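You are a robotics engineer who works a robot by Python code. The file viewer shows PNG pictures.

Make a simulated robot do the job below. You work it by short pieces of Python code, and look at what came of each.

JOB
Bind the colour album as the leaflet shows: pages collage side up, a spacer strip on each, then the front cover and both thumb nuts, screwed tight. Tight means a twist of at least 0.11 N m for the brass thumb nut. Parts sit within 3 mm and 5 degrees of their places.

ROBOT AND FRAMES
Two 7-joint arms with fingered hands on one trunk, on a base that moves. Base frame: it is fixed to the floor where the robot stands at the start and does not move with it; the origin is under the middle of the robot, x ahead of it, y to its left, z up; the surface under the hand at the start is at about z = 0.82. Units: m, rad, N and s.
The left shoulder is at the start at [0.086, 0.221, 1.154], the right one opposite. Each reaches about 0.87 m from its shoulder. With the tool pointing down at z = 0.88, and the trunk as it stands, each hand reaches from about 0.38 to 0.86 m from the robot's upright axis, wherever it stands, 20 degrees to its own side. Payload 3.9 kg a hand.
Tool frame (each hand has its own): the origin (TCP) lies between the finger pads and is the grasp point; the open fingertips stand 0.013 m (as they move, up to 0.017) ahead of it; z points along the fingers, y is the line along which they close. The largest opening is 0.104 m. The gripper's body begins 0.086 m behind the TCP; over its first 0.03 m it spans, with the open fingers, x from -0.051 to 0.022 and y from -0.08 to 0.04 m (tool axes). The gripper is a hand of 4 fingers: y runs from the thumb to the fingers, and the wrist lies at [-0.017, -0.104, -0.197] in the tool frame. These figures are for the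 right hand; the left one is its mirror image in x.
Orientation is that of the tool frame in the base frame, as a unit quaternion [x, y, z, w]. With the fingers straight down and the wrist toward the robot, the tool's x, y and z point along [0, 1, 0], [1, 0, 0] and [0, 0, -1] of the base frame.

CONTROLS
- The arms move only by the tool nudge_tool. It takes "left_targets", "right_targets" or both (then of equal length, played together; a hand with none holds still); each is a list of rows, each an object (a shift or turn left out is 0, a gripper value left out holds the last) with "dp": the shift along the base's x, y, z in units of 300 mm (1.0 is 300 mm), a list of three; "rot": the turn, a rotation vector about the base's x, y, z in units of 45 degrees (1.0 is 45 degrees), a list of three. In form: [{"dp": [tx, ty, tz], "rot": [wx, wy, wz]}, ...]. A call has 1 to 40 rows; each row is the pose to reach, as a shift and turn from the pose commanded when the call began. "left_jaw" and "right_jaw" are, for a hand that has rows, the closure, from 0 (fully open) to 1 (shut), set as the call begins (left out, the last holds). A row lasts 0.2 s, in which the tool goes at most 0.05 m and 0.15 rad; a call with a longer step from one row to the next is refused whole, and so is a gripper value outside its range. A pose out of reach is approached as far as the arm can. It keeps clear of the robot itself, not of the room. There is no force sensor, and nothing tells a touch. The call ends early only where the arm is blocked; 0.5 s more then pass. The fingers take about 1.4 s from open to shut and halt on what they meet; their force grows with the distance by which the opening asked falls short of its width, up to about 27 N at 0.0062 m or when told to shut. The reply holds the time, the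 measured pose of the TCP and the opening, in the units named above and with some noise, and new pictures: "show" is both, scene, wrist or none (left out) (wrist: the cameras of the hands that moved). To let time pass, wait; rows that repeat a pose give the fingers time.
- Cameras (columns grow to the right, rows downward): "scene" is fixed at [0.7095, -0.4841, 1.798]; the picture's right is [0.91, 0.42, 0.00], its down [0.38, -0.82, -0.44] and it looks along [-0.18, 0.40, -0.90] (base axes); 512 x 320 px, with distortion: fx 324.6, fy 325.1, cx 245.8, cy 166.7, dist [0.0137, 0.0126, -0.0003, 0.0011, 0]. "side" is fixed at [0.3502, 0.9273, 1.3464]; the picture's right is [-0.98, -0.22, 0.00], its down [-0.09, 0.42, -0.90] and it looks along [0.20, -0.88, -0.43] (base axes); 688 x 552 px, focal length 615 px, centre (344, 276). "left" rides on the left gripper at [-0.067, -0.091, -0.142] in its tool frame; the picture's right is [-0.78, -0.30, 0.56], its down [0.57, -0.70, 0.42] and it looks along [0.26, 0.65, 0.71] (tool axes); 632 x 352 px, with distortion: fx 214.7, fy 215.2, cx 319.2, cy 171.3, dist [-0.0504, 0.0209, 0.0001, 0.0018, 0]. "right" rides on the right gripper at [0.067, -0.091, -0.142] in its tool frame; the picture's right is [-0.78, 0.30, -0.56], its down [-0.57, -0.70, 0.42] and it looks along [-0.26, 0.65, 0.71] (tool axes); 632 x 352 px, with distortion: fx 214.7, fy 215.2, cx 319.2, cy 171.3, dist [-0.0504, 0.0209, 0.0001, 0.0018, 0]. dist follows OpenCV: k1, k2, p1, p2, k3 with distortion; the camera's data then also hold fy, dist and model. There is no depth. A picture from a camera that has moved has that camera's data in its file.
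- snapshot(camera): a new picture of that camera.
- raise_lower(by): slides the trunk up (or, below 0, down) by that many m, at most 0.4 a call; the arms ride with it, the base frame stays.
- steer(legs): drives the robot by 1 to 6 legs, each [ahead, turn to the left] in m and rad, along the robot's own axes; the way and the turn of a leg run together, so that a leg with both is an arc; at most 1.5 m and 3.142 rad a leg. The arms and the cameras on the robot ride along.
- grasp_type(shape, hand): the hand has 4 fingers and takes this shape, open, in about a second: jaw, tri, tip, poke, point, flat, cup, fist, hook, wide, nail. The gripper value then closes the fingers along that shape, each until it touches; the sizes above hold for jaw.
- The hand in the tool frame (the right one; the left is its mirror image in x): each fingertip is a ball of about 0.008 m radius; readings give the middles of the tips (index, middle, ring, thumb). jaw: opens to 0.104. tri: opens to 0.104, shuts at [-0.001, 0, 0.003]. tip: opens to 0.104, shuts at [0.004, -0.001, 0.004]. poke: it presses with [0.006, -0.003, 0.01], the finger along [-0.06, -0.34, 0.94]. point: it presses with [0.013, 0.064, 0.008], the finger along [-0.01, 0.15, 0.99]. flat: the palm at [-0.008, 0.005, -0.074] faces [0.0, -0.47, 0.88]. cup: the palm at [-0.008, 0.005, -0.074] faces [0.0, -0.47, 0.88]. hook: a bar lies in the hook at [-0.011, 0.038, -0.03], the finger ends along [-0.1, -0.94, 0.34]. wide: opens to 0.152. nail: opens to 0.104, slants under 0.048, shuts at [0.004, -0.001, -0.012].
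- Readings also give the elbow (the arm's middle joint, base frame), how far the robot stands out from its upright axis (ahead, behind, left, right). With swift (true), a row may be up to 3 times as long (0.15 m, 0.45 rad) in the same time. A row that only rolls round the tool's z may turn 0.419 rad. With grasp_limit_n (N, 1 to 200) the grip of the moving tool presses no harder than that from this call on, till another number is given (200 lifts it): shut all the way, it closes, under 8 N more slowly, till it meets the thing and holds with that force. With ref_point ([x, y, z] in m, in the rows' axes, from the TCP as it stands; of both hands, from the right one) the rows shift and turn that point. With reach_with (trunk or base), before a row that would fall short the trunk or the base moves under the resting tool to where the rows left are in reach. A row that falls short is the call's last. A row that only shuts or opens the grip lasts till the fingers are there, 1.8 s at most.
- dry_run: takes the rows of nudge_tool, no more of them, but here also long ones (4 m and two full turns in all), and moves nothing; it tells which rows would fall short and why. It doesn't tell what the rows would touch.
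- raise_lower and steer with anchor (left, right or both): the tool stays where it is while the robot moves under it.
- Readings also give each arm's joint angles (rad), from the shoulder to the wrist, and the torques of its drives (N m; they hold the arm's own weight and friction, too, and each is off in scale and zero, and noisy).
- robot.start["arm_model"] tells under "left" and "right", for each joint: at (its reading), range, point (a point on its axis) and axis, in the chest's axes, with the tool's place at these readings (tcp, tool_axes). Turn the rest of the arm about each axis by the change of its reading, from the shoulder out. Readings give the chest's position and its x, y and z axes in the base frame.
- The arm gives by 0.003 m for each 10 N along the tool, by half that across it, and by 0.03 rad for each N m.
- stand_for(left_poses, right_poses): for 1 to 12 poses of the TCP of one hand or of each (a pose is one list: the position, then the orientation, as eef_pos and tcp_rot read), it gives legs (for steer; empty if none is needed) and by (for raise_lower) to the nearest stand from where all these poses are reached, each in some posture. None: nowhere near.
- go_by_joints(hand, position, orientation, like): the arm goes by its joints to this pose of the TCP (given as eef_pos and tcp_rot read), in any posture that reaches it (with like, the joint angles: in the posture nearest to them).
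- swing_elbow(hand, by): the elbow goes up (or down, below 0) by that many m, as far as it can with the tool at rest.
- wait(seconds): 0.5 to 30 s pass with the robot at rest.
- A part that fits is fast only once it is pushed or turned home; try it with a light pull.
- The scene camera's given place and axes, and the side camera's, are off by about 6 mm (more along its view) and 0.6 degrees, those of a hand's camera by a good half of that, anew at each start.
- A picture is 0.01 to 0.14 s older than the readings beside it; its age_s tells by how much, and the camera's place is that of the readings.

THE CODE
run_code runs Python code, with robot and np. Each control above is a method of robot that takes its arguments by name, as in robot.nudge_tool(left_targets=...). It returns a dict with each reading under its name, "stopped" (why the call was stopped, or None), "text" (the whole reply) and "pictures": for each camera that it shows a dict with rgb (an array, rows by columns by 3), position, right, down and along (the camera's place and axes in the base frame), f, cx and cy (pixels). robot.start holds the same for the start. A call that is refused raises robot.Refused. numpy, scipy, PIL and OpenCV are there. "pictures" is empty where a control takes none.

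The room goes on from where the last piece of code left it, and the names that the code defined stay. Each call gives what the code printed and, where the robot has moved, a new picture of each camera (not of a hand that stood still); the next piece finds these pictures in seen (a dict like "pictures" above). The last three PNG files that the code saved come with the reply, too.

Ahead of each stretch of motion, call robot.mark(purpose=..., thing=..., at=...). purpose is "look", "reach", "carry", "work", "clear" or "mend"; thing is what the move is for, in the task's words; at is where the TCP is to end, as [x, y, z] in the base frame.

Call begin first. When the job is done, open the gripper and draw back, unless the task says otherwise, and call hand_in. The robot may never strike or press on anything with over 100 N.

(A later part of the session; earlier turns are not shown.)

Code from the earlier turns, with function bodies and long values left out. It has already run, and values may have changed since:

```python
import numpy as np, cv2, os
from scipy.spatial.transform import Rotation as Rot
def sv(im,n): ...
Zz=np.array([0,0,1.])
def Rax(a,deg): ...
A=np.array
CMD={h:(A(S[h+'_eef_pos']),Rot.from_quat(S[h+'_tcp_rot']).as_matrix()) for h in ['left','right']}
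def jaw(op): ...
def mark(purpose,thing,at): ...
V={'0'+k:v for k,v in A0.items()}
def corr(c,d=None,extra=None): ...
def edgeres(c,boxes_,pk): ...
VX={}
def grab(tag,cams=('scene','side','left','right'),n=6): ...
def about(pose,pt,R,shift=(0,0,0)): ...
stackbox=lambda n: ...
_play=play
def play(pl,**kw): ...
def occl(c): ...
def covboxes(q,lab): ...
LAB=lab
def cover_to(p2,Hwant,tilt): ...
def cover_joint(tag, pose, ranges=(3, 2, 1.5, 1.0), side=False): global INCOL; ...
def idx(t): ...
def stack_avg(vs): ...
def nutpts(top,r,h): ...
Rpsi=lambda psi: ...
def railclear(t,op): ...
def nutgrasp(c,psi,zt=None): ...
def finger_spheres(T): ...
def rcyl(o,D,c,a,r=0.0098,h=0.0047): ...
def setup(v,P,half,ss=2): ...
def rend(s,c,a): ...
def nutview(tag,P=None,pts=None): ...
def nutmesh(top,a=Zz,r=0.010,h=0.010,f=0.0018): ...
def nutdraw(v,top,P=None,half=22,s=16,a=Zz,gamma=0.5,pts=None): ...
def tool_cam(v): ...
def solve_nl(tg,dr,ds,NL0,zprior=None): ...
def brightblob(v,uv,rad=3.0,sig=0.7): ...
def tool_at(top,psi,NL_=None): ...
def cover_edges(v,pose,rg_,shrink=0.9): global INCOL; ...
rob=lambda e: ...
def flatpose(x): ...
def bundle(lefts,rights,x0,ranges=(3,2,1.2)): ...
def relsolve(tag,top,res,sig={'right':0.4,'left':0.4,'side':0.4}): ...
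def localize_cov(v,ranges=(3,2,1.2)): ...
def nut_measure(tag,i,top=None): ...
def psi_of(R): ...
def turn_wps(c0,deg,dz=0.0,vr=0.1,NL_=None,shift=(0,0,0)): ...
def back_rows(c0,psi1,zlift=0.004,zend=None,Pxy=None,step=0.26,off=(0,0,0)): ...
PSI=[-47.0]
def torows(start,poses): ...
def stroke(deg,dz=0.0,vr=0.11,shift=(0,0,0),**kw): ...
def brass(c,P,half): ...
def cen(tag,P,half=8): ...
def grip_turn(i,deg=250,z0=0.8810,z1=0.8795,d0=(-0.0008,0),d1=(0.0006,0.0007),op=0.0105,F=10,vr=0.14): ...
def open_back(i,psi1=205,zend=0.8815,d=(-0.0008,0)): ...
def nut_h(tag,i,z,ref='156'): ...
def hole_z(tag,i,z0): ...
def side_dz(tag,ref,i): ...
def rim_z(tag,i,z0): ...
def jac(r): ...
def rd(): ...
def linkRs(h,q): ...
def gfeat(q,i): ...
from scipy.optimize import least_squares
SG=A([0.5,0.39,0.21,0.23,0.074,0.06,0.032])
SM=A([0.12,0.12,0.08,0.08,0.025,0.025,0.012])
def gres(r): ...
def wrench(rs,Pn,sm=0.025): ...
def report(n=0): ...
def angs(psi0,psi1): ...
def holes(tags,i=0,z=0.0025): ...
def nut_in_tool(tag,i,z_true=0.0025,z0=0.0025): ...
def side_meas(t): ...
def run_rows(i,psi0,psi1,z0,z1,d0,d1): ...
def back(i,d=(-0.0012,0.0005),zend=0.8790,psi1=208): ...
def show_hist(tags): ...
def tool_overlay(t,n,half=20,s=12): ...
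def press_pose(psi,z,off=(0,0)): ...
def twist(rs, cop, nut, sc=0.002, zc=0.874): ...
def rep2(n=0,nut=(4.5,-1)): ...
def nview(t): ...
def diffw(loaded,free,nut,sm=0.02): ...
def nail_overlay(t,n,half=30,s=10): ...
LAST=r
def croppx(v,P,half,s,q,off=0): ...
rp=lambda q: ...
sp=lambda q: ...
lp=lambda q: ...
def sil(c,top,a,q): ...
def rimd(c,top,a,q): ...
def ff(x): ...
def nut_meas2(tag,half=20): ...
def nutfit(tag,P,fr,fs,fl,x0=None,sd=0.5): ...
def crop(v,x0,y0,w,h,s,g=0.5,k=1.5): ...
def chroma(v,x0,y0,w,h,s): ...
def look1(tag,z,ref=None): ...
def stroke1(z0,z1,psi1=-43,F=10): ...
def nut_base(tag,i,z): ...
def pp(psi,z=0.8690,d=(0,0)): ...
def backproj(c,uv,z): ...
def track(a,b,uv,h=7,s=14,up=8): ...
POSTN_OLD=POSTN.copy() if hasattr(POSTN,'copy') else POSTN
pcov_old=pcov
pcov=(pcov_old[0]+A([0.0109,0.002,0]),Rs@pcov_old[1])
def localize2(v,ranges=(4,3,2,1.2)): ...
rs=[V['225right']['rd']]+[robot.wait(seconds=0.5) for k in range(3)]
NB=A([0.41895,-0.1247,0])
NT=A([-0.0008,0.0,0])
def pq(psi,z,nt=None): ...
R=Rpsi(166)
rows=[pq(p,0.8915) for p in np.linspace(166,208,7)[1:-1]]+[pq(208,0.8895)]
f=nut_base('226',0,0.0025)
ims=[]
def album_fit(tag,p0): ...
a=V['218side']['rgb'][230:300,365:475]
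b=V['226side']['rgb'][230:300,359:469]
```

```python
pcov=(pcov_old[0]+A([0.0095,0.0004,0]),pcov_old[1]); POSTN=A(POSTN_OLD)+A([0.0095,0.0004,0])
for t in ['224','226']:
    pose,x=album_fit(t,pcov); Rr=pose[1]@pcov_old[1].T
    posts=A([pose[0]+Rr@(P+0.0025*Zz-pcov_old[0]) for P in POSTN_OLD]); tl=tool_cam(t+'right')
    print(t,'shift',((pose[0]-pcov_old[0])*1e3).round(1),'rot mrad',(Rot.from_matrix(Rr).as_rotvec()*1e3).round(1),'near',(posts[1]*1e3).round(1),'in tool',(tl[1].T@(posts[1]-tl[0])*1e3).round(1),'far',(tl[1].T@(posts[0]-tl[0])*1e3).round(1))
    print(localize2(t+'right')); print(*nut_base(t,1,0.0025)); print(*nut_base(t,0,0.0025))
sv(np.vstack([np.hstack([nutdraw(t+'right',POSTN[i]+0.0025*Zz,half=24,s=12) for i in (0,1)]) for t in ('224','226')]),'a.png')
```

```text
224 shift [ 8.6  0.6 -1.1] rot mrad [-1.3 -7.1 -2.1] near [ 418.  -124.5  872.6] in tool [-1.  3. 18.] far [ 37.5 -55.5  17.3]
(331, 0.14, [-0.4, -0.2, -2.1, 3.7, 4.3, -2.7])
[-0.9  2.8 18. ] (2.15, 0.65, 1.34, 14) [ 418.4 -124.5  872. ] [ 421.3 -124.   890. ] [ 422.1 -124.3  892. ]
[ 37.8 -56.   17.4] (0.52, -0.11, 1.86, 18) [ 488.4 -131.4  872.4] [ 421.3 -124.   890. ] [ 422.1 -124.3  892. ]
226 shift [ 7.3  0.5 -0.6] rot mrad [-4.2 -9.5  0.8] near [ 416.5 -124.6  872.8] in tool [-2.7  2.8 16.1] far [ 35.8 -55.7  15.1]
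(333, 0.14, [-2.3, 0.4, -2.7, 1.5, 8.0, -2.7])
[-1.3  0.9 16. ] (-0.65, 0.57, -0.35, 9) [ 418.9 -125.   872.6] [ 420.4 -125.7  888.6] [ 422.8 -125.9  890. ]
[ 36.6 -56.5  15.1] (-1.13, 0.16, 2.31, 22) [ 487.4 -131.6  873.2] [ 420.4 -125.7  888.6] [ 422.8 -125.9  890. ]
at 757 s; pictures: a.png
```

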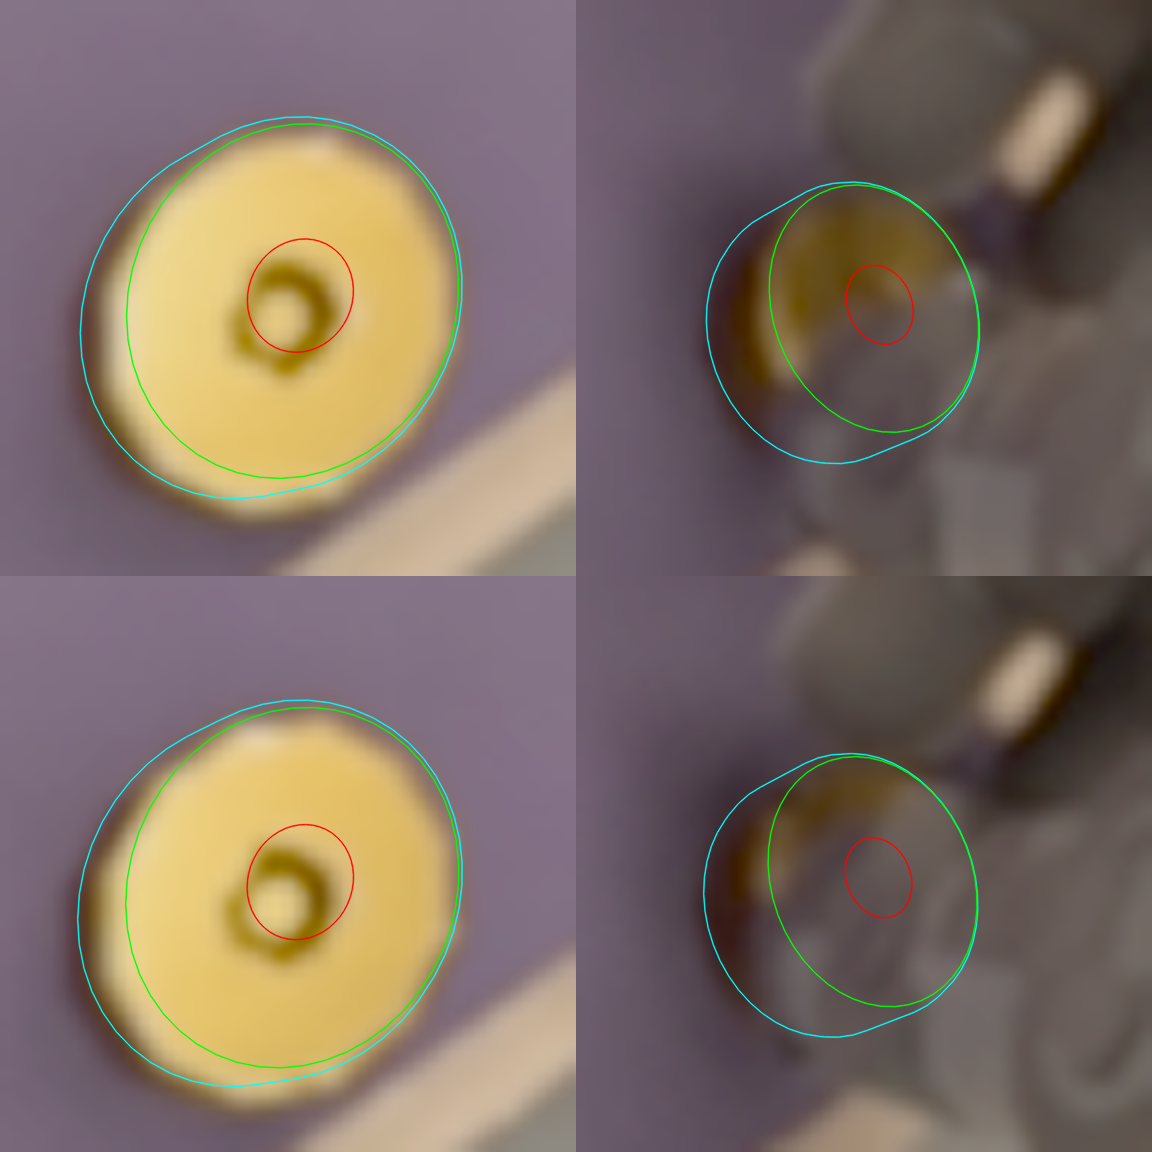

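```python
NB=A([0.4177,-0.1245,0])
rows=[pq(208,z) for z in (0.8875,0.8865,0.884,0.879,0.874,0.871)]
mark('work','brass thumb nut',rows[-1][0])
_play({'right':rows})
grab('227',('right','side'),12); report(0); VX['227side']=VX.get('137side',np.zeros(6))
print(localize2('227right')); tl=tool_cam('227right'); print('nut in tool',(tl[1].T@(POSTN[1]+0.0025*Zz-tl[0])*1e3).round(1))
print(*twist([LAST],(-1,0),(-1,0),0.004))
sv(np.vstack([nutview('188'),nutview('227')]),'a.png')
```

```text
right t=758.6 p [ 0.4176 -0.1265  0.8836] err mm [-0.5 -1.3 12.6] mrad [ 2. -1. -0.] open 0.004 q [ 1.25  0.78 -1.52  1.82  1.81 -1.7  -2.35] chz 1.2559 
758.6 z 0.8836 op 4.0 [[8.2, 9.8, 3.5], [-11.1, 7.3, 1.5], [0.6, -10.3, 3.1]] F [  1.5   3.5 -31.4] Mz -0.13
(337, 0.12, [-3.2, -1.0, -2.6, 0.6, 6.5, -3.9])
nut in tool [-3.6 -0.5 10.9]
F [-3.  -2.8 31.6] twist 0.029 +- 0.06 cop [-3.3  0.9] chi2 5.1
at 759 s; pictures: scene, right, left, side, a.png
```

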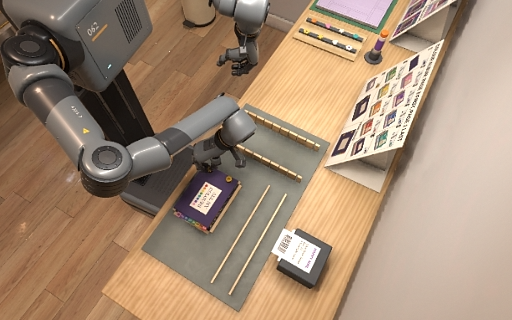

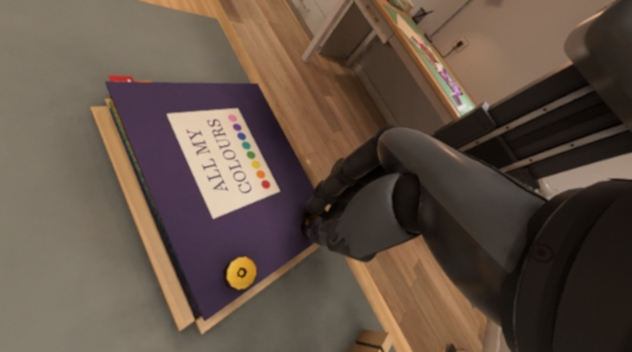

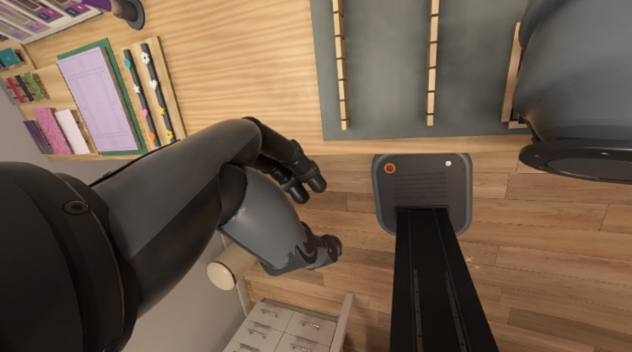

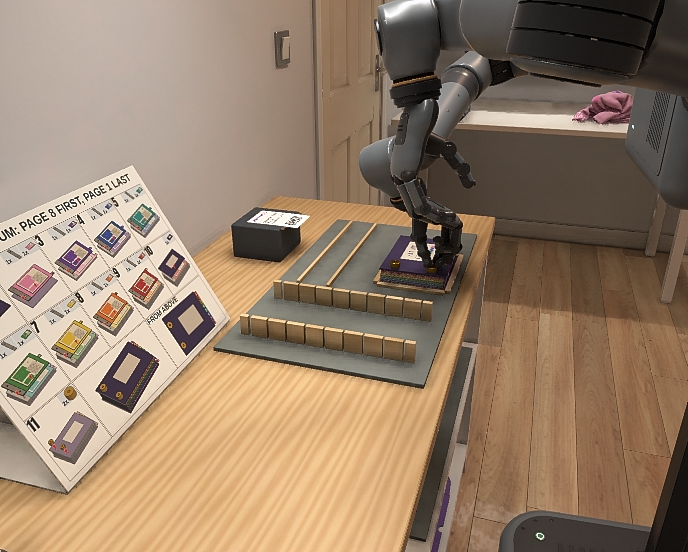

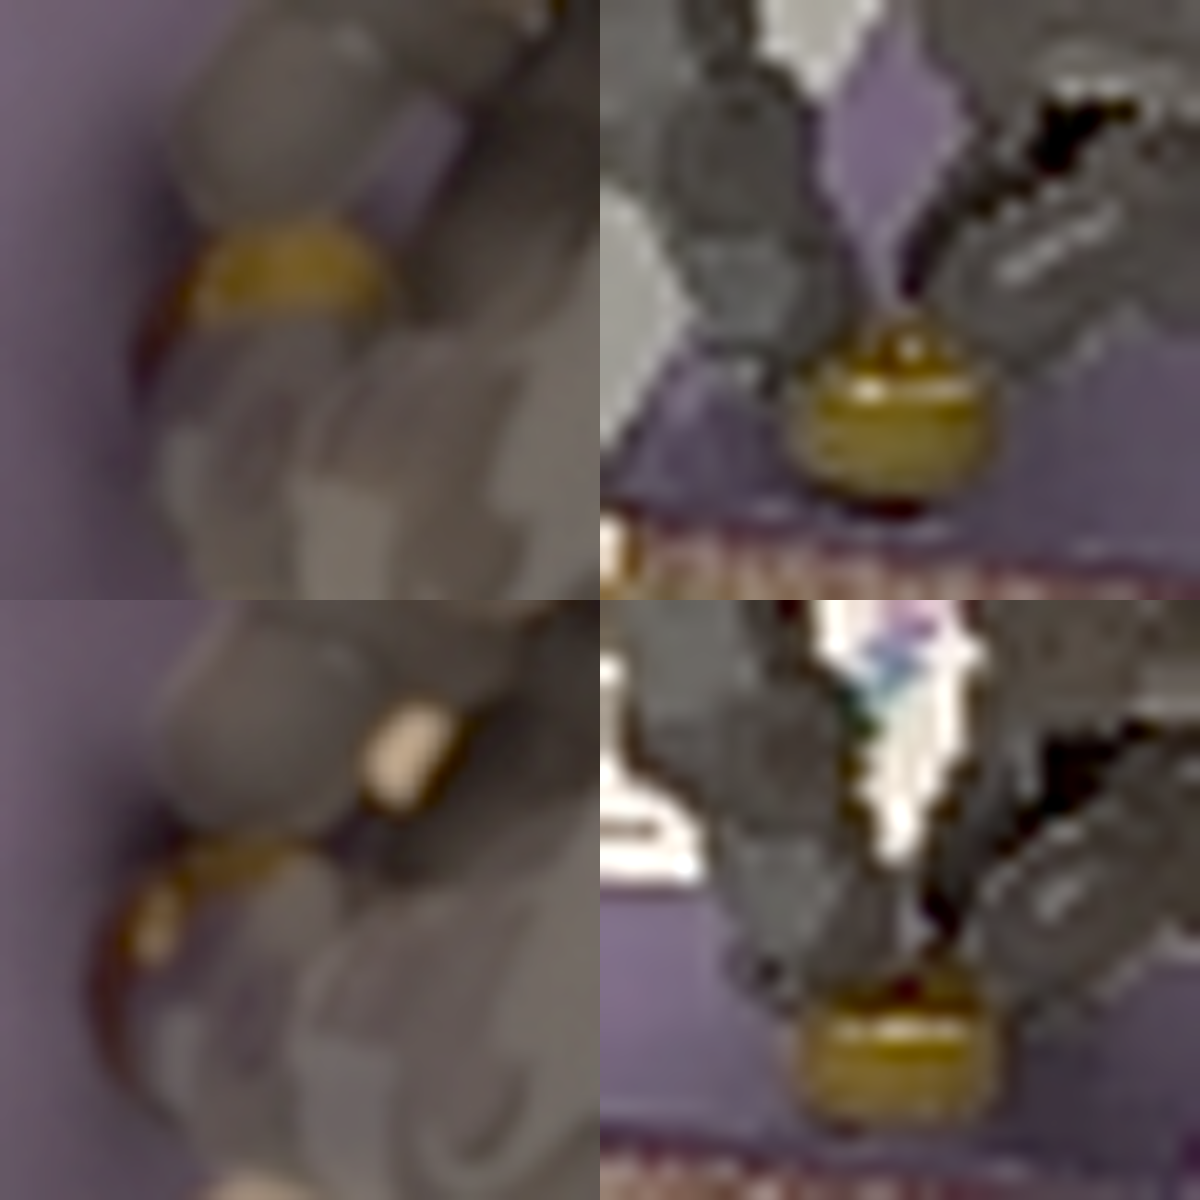

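```python
c0=CMD['right']; u=A([0.88,-0.47,0]); u/=np.linalg.norm(u)
ax_t=np.cross(u,[0,0,1.])   # turning about this axis takes +u toward +z of the tool (down)
Pm=c0[0]+c0[1]@A([-0.011,0.0075,0.002])
def tilted(c,deg):
    return about(c,Pm,Rot.from_rotvec(np.radians(deg)*(c[1]@ax_t)).as_matrix(),A([0,0,0.0]))
c1=tilted(c0,4)
for nm,q in [('index',(8.2,9.8,3.5)),('mid',(-11,7.5,2)),('thumb',(0.6,-10.3,3.1))]:
    q=A(q)*1e-3; print(nm,((c1[0]+c1[1]@q-c0[0]-c0[1]@q)*1e3).round(2))
rows=[tilted(c0,2),c1]
assert (c1[0]+c1[1]@A([0.0006,-0.0103,0.0031]))[2]<(c0[0]+c0[1]@A([0.0006,-0.0103,0.0031]))[2]
mark('work','brass thumb nut',c1[0]); _play({'right':rows})
grab('228',('right','side'),12); report(0); VX['228side']=VX.get('137side',np.zeros(6))
print(localize2('228right')); tl=tool_cam('228right'); print('nut in tool',(tl[1].T@(POSTN[1]+0.0025*Zz-tl[0])*1e3).round(1))
print(*twist([LAST],(-1,0),(-3,0),0.004))
sv(np.vstack([nutview('227'),nutview('228')]),'a.png')
```

```text
index [-0.12  0.08 -1.1 ]
mid [-0.  0. -0.]
thumb [-0.1   0.07 -1.3 ]
right t=759.5 p [ 0.4175 -0.1264  0.8858] err mm [-0.7 -1.1 15.7] mrad [ 5. -5. -0.] open 0.0032 q [ 1.23  0.78 -1.5   1.78  1.85 -1.72 -2.42] chz 1.2558 
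759.5 z 0.8858 op 3.2 [[8.2, 9.8, 3.5], [-11.4, 7.7, 2.7], [0.6, -10.3, 3.1]] F [  2.2   3.7 -33.3] Mz -0.05
(342, 0.17, [-2.6, -1.9, -1.9, 0.7, 5.1, 1.1])
nut in tool [-3. -2. 13.]
F [-0.6 -5.  33.5] twist -0.031 +- 0.061 cop [-1.7 -2.6] chi2 19.5
at 759 s; pictures: scene, right, side, a.png
```

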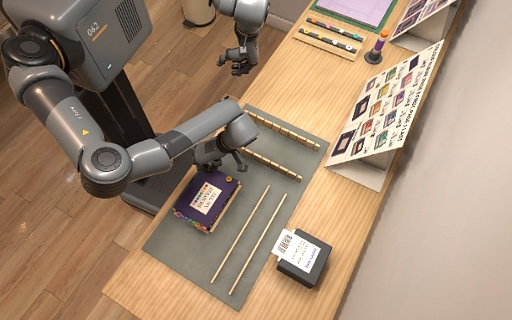

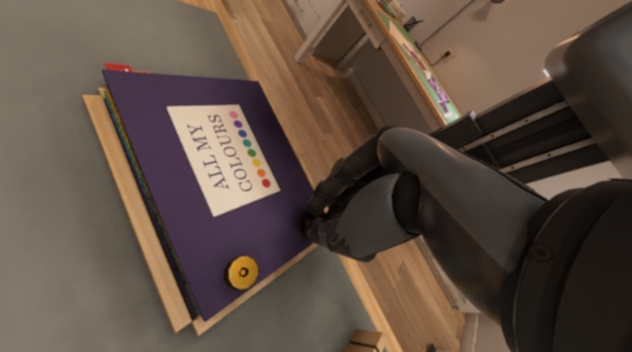

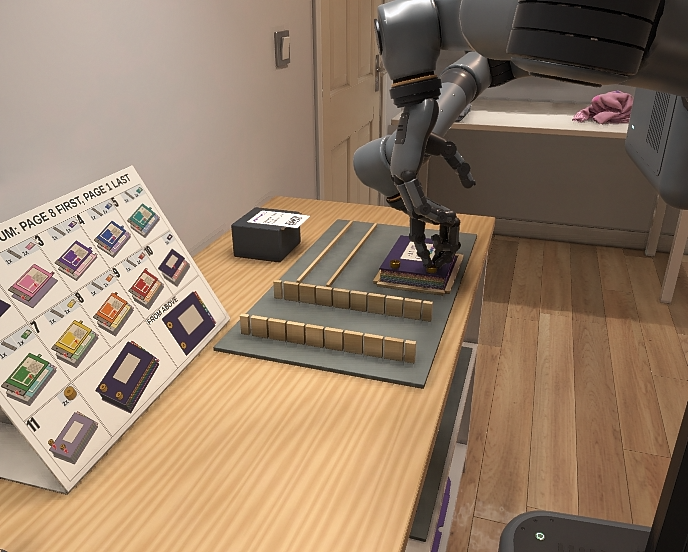

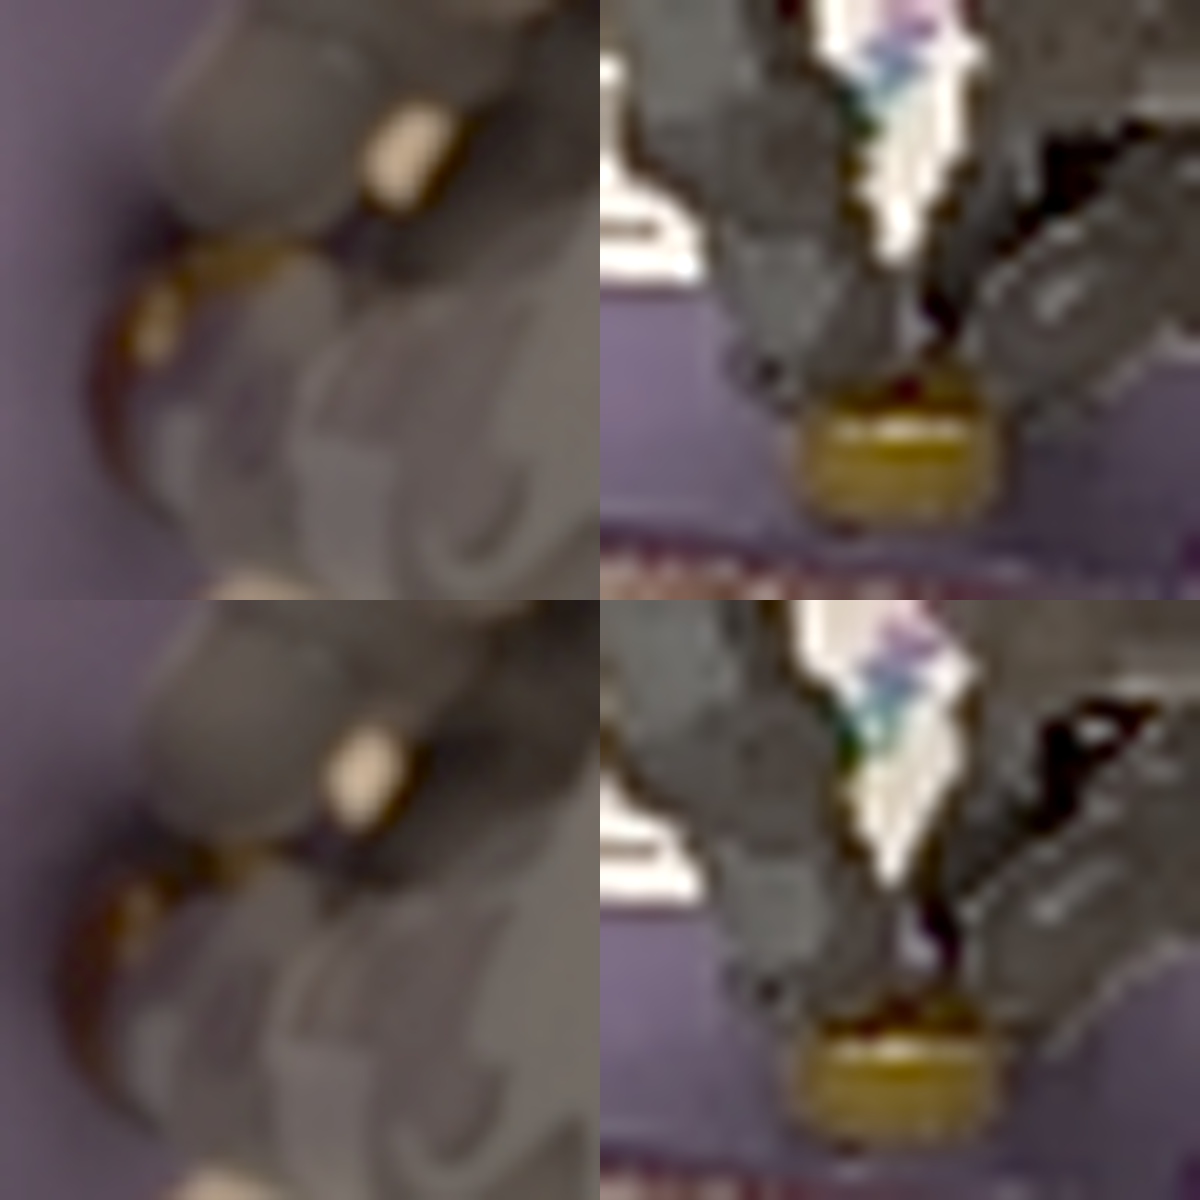

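```python
Pt=c0[0]+c0[1]@A([0.0006,-0.0103,0.010])
c2=about(c0,Pt,Rot.from_rotvec(np.radians(6)*c0[1][:,0]).as_matrix(),A([0,0,0.0]))
for nm,q in [('index',(8.2,9.8,11)),('mid',(-11,7.5,10)),('thumb',(0.6,-10.3,11))]:
    q=A(q)*1e-3; print(nm,((c2[0]+c2[1]@q-c0[0]-c0[1]@q)*1e3).round(2))
q=A([-0.011,0.0075,0.01]); assert (c2[0]+c2[1]@q)[2]<(c0[0]+c0[1]@q)[2]
cm=about(c0,Pt,Rot.from_rotvec(np.radians(1)*c0[1][:,0]).as_matrix(),A([0,0,0.0]))
AX=c0[0]+c0[1]@A([-0.003,-0.0005,0.0])
rows=[cm,c2]+[about(c2,AX,Rax(Zz,-a),A([0,0,0.0])) for a in (6,12,18,24,30)]
print(robot.dry_run(right_targets=torows(CMD['right'],rows))['text'])
mark('work','brass thumb nut',rows[-1][0]); _play({'right':rows}); PSI[0]=178
grab('229',('right','side'),12); report(0); VX['229side']=VX.get('137side',np.zeros(6))
print(localize2('229right')); tl=tool_cam('229right'); print('nut in tool',(tl[1].T@(POSTN[1]+0.0025*Zz-tl[0])*1e3).round(1))
print(*twist([LAST],(-3,-1),(-3,-1),0.003))
sv(np.vstack([nutview('228'),nutview('229')]),'a.png')
```

```text
index [ 0.19  0.1  -2.1 ]
mid [ 0.09  0.05 -1.86]
thumb [0.09 0.05 0.01]
every row is in reach
right fingertips at the last pose, as now bent (base frame): [[0.406, -0.133, 0.864], [0.408, -0.114, 0.865], [0.418, -0.096, 0.923], [0.426, -0.126, 0.867]]
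right t=761.6 p [ 0.4118 -0.1265  0.8852] err mm [-3.7 -1.2 15.3] mrad [ 7. -0.  4.] open 0.0044 q [ 1.17  0.93 -1.45  1.91  1.85 -1.46 -1.97] chz 1.2587 
761.6 z 0.8852 op 4.4 [[8.2, 9.8, 3.5], [-11.3, 6.8, 1.6], [0.3, -12.0, 2.7]] F [  5.    7.9 -33.4] Mz -0.144
(352, 0.12, [-2.0, 0.2, -2.7, -0.1, 4.6, -1.3])
nut in tool [-3.3 -3.6 13.1]
F [-8.8 -1.5 34.2] twist 0.048 +- 0.057 cop [-6.3 -1.2] chi2 22.3
at 762 s; pictures: scene, right, side, a.png
```

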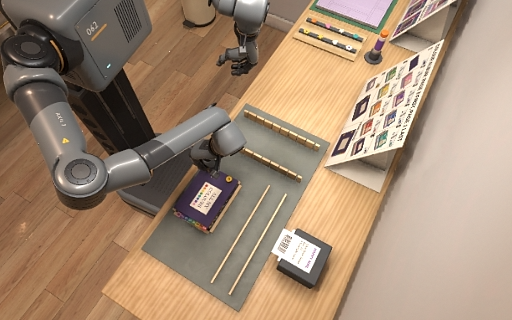

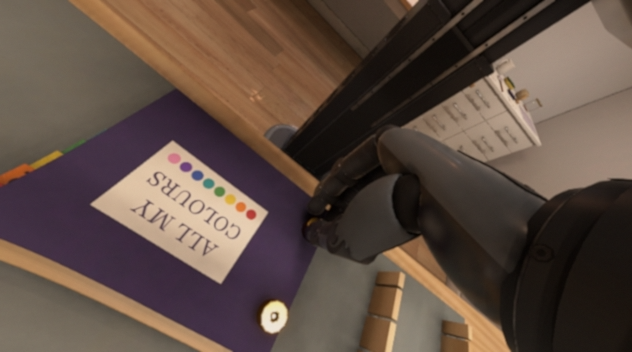

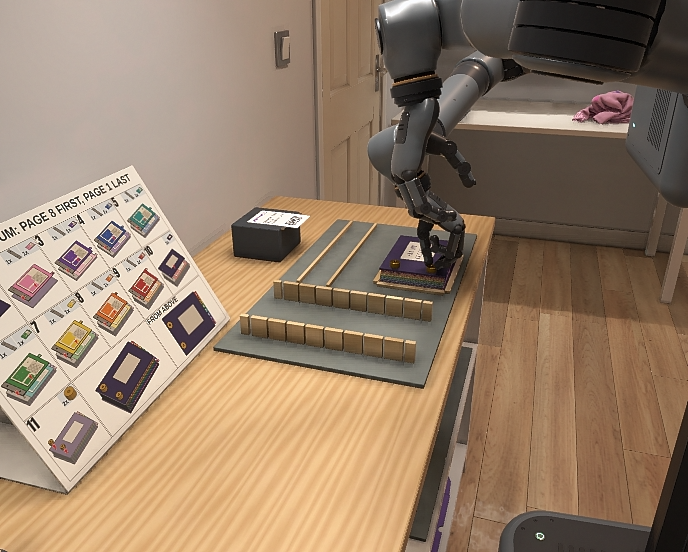

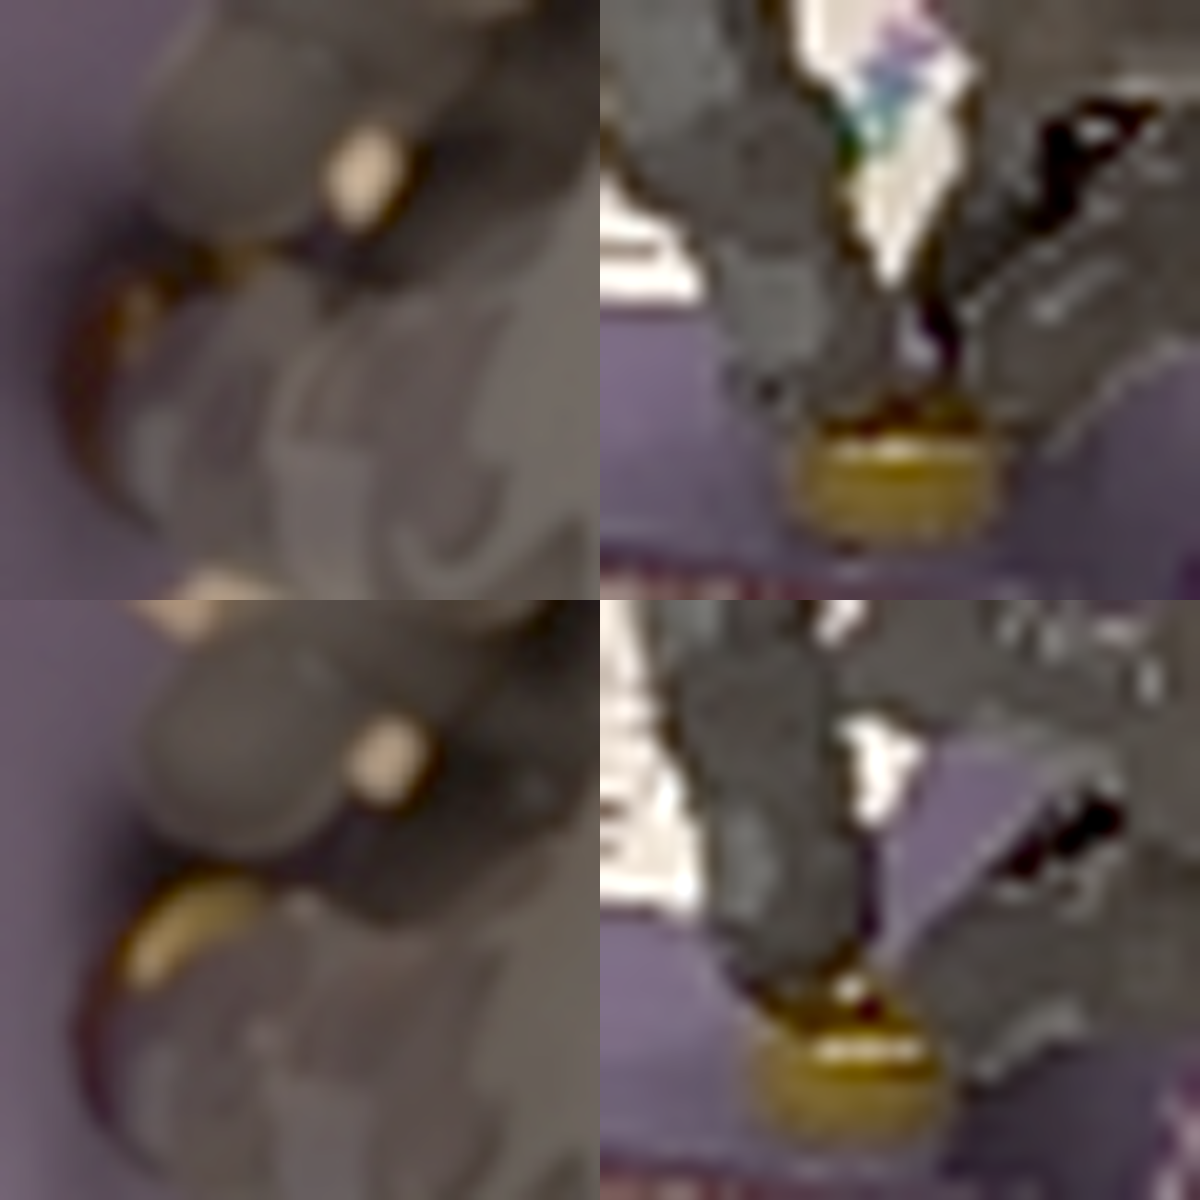

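```python
c3=tilted(c0,5.5)
def lerp(a,b,s):
    return (a[0]+(b[0]-a[0])*s,Rot.from_rotvec(s*Rot.from_matrix(b[1]@a[1].T).as_rotvec()).as_matrix()@a[1])
rotc=lambda c,a,sh=(0,0,0):about(c,AX,Rax(Zz,-a),A(sh,float))
rows=[rotc(lerp(c2,c3,s),30) for s in (1/3,2/3,1)]+[rotc(c3,a) for a in (36,42,48,54,60)]
print(robot.dry_run(right_targets=torows(CMD['right'],rows))['text'])
mark('work','brass thumb nut',rows[-1][0]); _play({'right':rows}); PSI[0]=148
grab('230',('right','side'),12); report(0); VX['230side']=VX.get('137side',np.zeros(6))
print(localize2('230right')); tl=tool_cam('230right'); print('nut in tool',(tl[1].T@(POSTN[1]+0.0025*Zz-tl[0])*1e3).round(1))
print(*twist([LAST],(-4,-1),(-3,-1),0.003))
sv(np.vstack([nutview('229'),nutview('230')]),'a.png')
```

```text
every row is in reach
right fingertips at the last pose, as now bent (base frame): [[0.402, -0.126, 0.865], [0.415, -0.112, 0.868], [0.437, -0.109, 0.925], [0.425, -0.131, 0.865]]
right t=763.7 p [ 0.4172 -0.1248  0.8829] err mm [ 2.1 -0.1 13.2] mrad [ -1. -21.  -2.] open 0.0056 q [ 1.08  1.06 -1.37  1.87  2.05 -1.24 -1.78] chz 1.2566 
763.7 z 0.8829 op 5.6 [[7.1, 8.1, 2.3], [-10.9, 9.9, 4.0], [-0.2, -8.5, 2.0]] F [ -4.4   4.4 -29.9] Mz 0.044
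(285, 0.14, [-0.8, 0.1, -3.3, -2.5, 4.4, -0.3])
nut in tool [-0.6  0.9 11.1]
F [ 1.1  5.  30.3] twist -0.054 +- 0.055 cop [-2.  -3.4] chi2 11.9
at 764 s; pictures: scene, right, side, a.png
```

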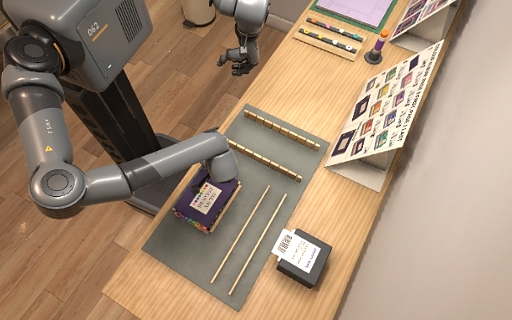

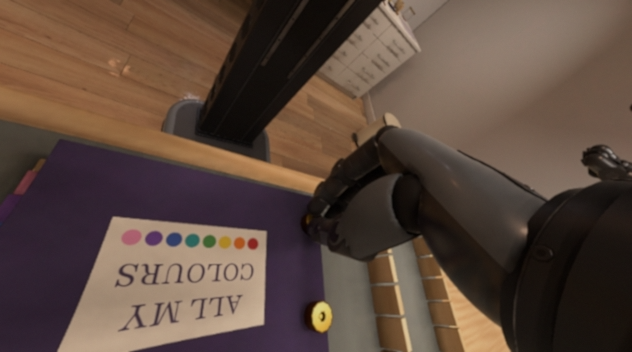

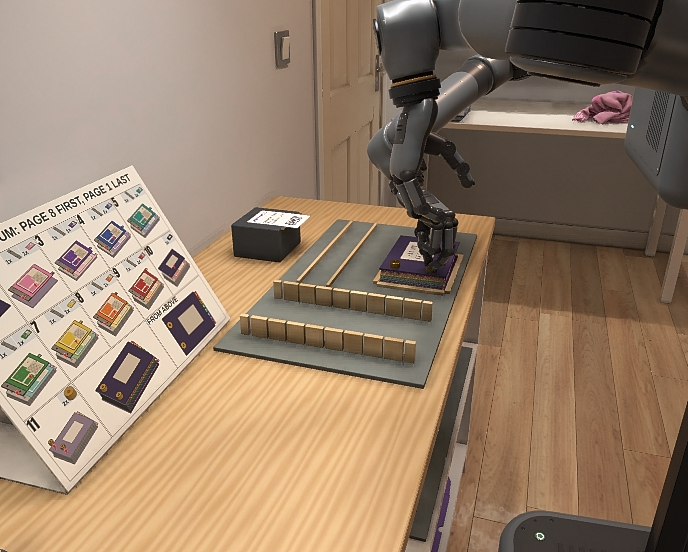

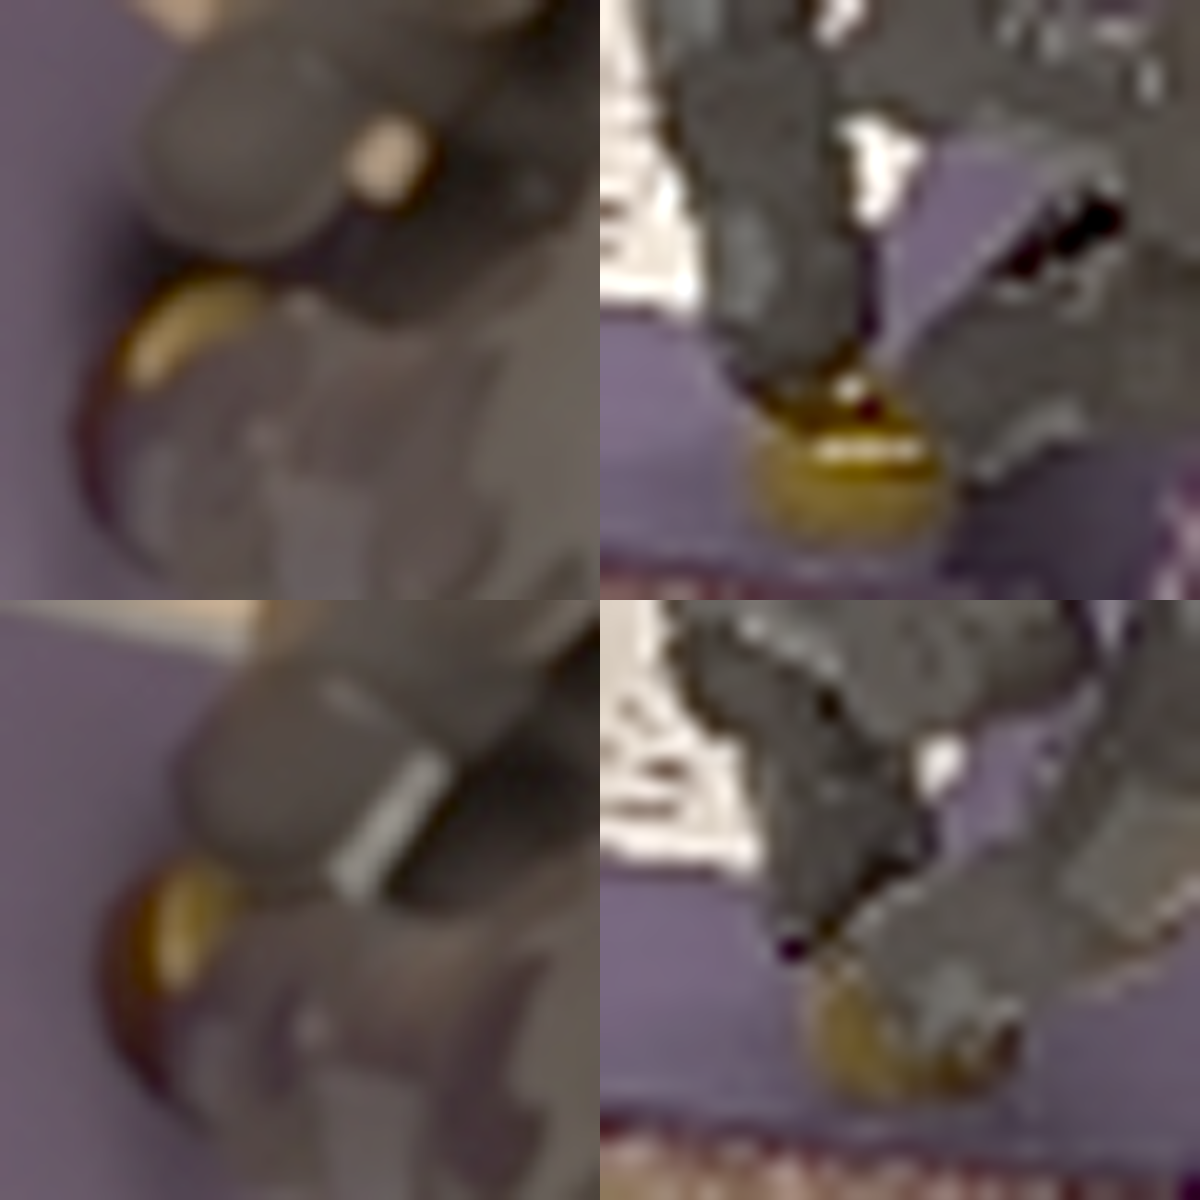

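```python
rows=[rotc(c3,a) for a in (67,74,81,88)]
print(robot.dry_run(right_targets=torows(CMD['right'],rows))['text'])
mark('work','brass thumb nut',rows[-1][0]); _play({'right':rows}); PSI[0]=120
grab('231',('right','side'),12); report(0); VX['231side']=VX.get('137side',np.zeros(6))
print(localize2('231right')); tl=tool_cam('231right'); print('nut in tool',(tl[1].T@(POSTN[1]+0.0025*Zz-tl[0])*1e3).round(1))
print(*twist([LAST],(2,0),(-1,0),0.003))
sv(np.vstack([nutview('230'),nutview('231')]),'a.png')
```

```text
every row is in reach
right fingertips at the last pose, as now bent (base frame): [[0.404, -0.12, 0.866], [0.419, -0.11, 0.866], [0.441, -0.12, 0.926], [0.418, -0.131, 0.866]]
right t=765.0 p [ 0.4134 -0.1231  0.8822] err mm [-0.8  0.4 12.5] mrad [  2. -12.   3.] open 0.0057 q [ 1.01  1.22 -1.38  2.04  2.   -0.89 -1.42] chz 1.2595 
765.0 z 0.8822 op 5.7 [[7.5, 5.0, 2.6], [-10.9, 9.9, 4.0], [-6.0, -7.9, 0.9]] F [  1.3   5.5 -27.9] Mz -0.252
(175, 0.06, [0.7, 1.0, -1.3, 3.4, 1.4, -4.1])
nut in tool [-2.3 -3.9  9.7]
F [-1.1  2.9 28.2] twist 0.269 +- 0.056 cop [1.6 0.7] chi2 5.2
at 765 s; pictures: scene, right, side, a.png
```

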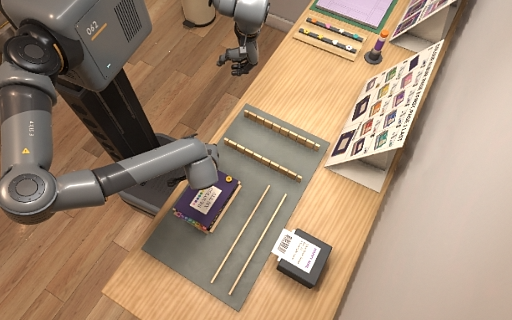

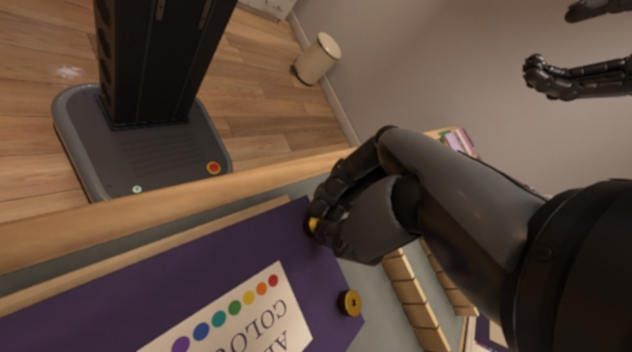

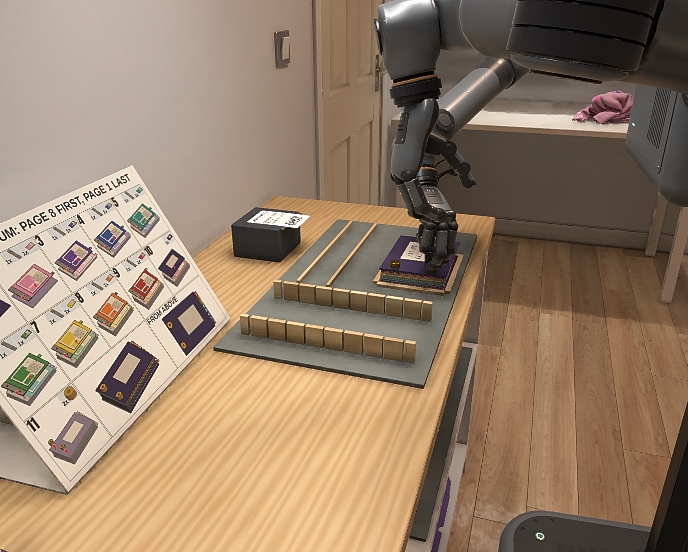

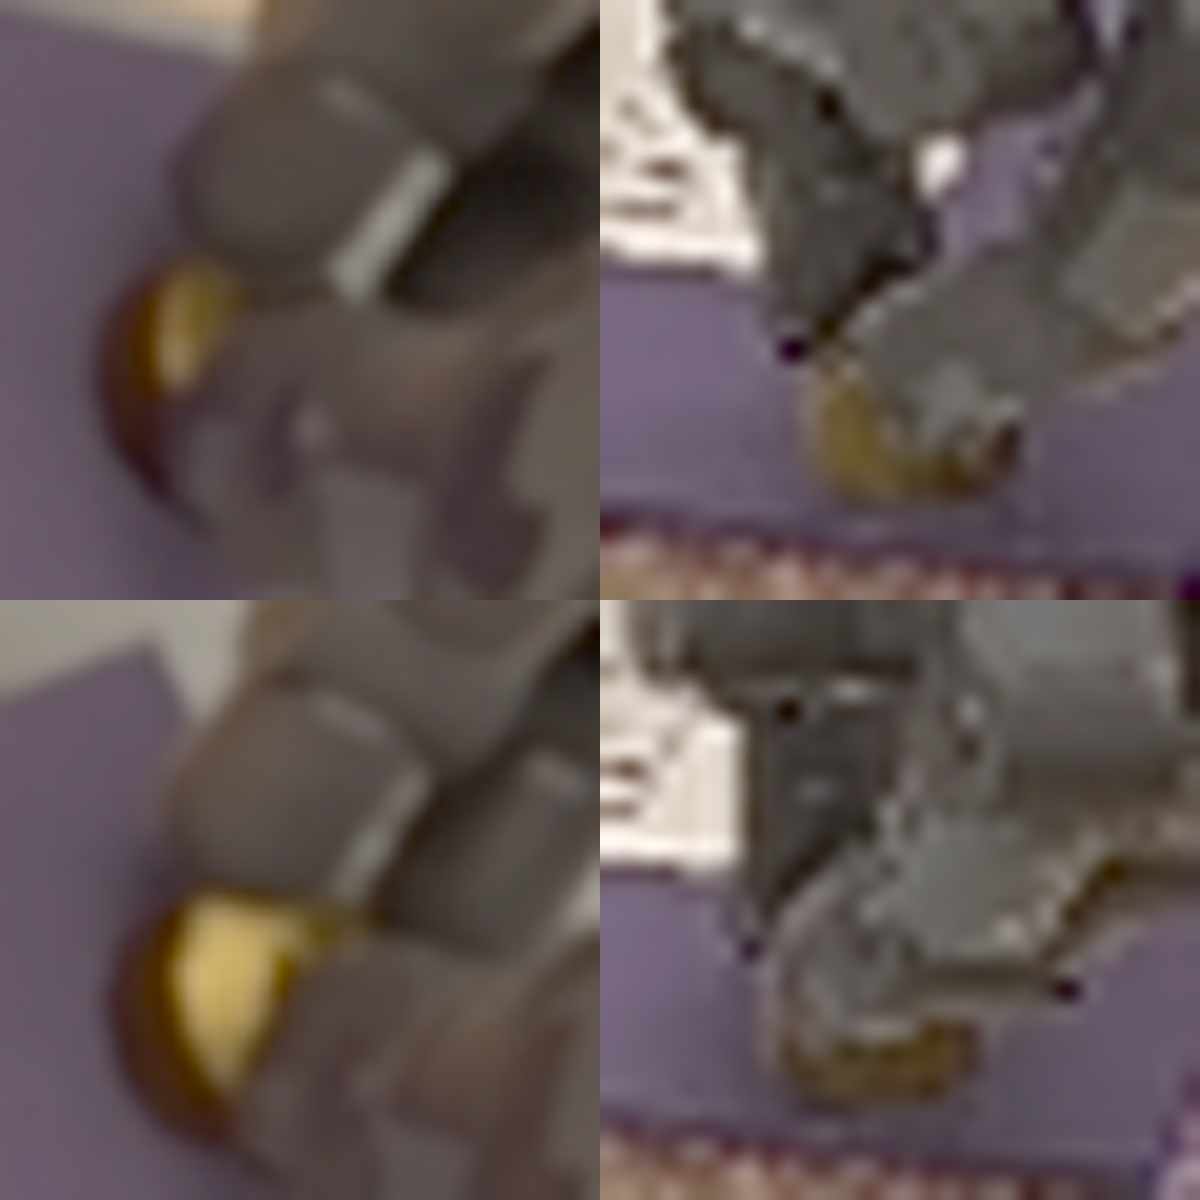

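```python
rs=[LAST]+[robot.wait(seconds=0.5) for k in range(4)]
for r in rs:
    print(r['t'],r['right_eef_pos'],(A(r['right_fingertips'])[[0,1,3]]*1e3).round(1).tolist(),*twist([r],(1,-1),(-1,0),0.003)[:6])
print('mean',*twist(rs,(1,-1),(-1,0),0.003))
print('230 ref',*twist([V['230right']['rd']],(3,0),(-1,0),0.003))
print('joint 7 residual',[round(gres(r)[6],3) for r in rs],'before',round(gres(V['230right']['rd'])[6],3))
```

```text
765.0 [0.4134, -0.1231, 0.8822] [[7.5, 5.0, 2.6], [-10.9, 9.9, 4.0], [-6.0, -7.9, 0.9]] F [-1.2  2.8 28.3] twist 0.256 +- 0.056
765.5 [0.4134, -0.123, 0.8822] [[7.5, 5.0, 2.6], [-10.9, 9.9, 4.0], [-6.6, -9.2, 0.8]] F [-1.2  2.9 29.2] twist 0.163 +- 0.057
766.0 [0.4135, -0.123, 0.8822] [[7.5, 5.0, 2.6], [-10.9, 9.9, 4.0], [-6.0, -8.1, 1.3]] F [-0.9  3.  28.7] twist 0.263 +- 0.056
766.5 [0.4137, -0.123, 0.8823] [[7.3, 6.3, 2.4], [-10.9, 9.9, 4.0], [-6.0, -8.1, 1.3]] F [-0.5  2.8 28.3] twist 0.272 +- 0.056
767.0 [0.4136, -0.1229, 0.8822] [[7.3, 6.3, 2.4], [-10.9, 9.9, 4.0], [-5.5, -8.4, 1.0]] F [-0.6  2.6 27.5] twist 0.15 +- 0.055
mean F [-1.   2.9 28.6] twist 0.207 +- 0.042 cop [-0.6 -0.6] chi2 13.5
230 ref F [ 1.9  5.2 29.9] twist 0.02 +- 0.055 cop [ 4.  -1.9] chi2 10.1
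joint 7 residual [np.float64(-0.098), np.float64(-0.168), np.float64(-0.098), np.float64(-0.058), np.float64(-0.148)] before -0.227
at 767 s; pictures: scene, side
```

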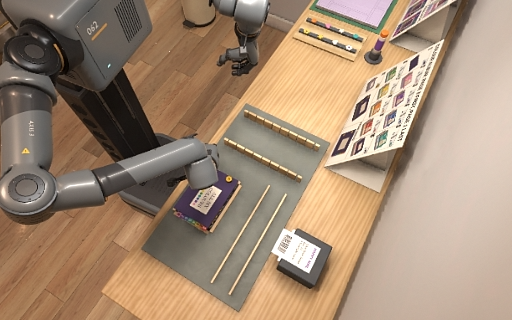

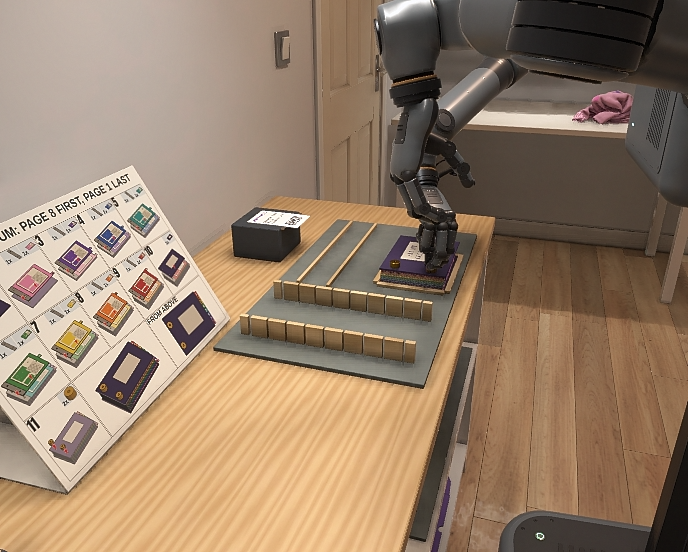

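```python
c=CMD['right']
rows=[(c[0]+A([0,0,dz]),c[1]) for dz in (0.008,0.016,0.026)]
endc=(A([0.43,-0.135,0.945]),Rpsi(135))
mark('clear','brass thumb nut',endc[0])
_play({'right':rows},quiet=True)
c=CMD['right']; rows=[lerp(c,endc,s) for s in (0.3,0.65,1.0)]
play({'right':rows},rjaw=0.0)
grab('232',('right','side','scene'),16); VX['232side']=VX.get('137side',np.zeros(6))
print(localize2('232right'))
r0=np.hstack([nutdraw('232side',POSTN[i]+0.0025*Zz,P=POSTN[i],half=14,s=20) for i in (0,1)])
r1=np.hstack([nutdraw('232right',POSTN[i]+0.0025*Zz,P=POSTN[i],half=20,s=14) for i in (0,1)])
sv(np.vstack([r0,r1]),'a.png')
b=V['232side']['rgb'][225:300,359:474]; sv(cv2.resize(((b/255.)**0.7*255).astype(np.uint8),None,fx=12,fy=12,interpolation=cv2.INTER_CUBIC),'b.png')
```

```text
right t=770.4 p [ 0.4298 -0.1353  0.9459] err mm [-0.2 -0.3  0.9] mrad [-2. -1. -1.] open 0.1036 q [ 1.18  1.18 -1.33  1.96  2.13 -1.24 -1.5 ] chz 1.2545 
(282, 0.19, [2.1, 3.3, 1.7, -6.5, -16.5, 9.2])
at 770 s; pictures: scene, right, side, a.png, b.png
```

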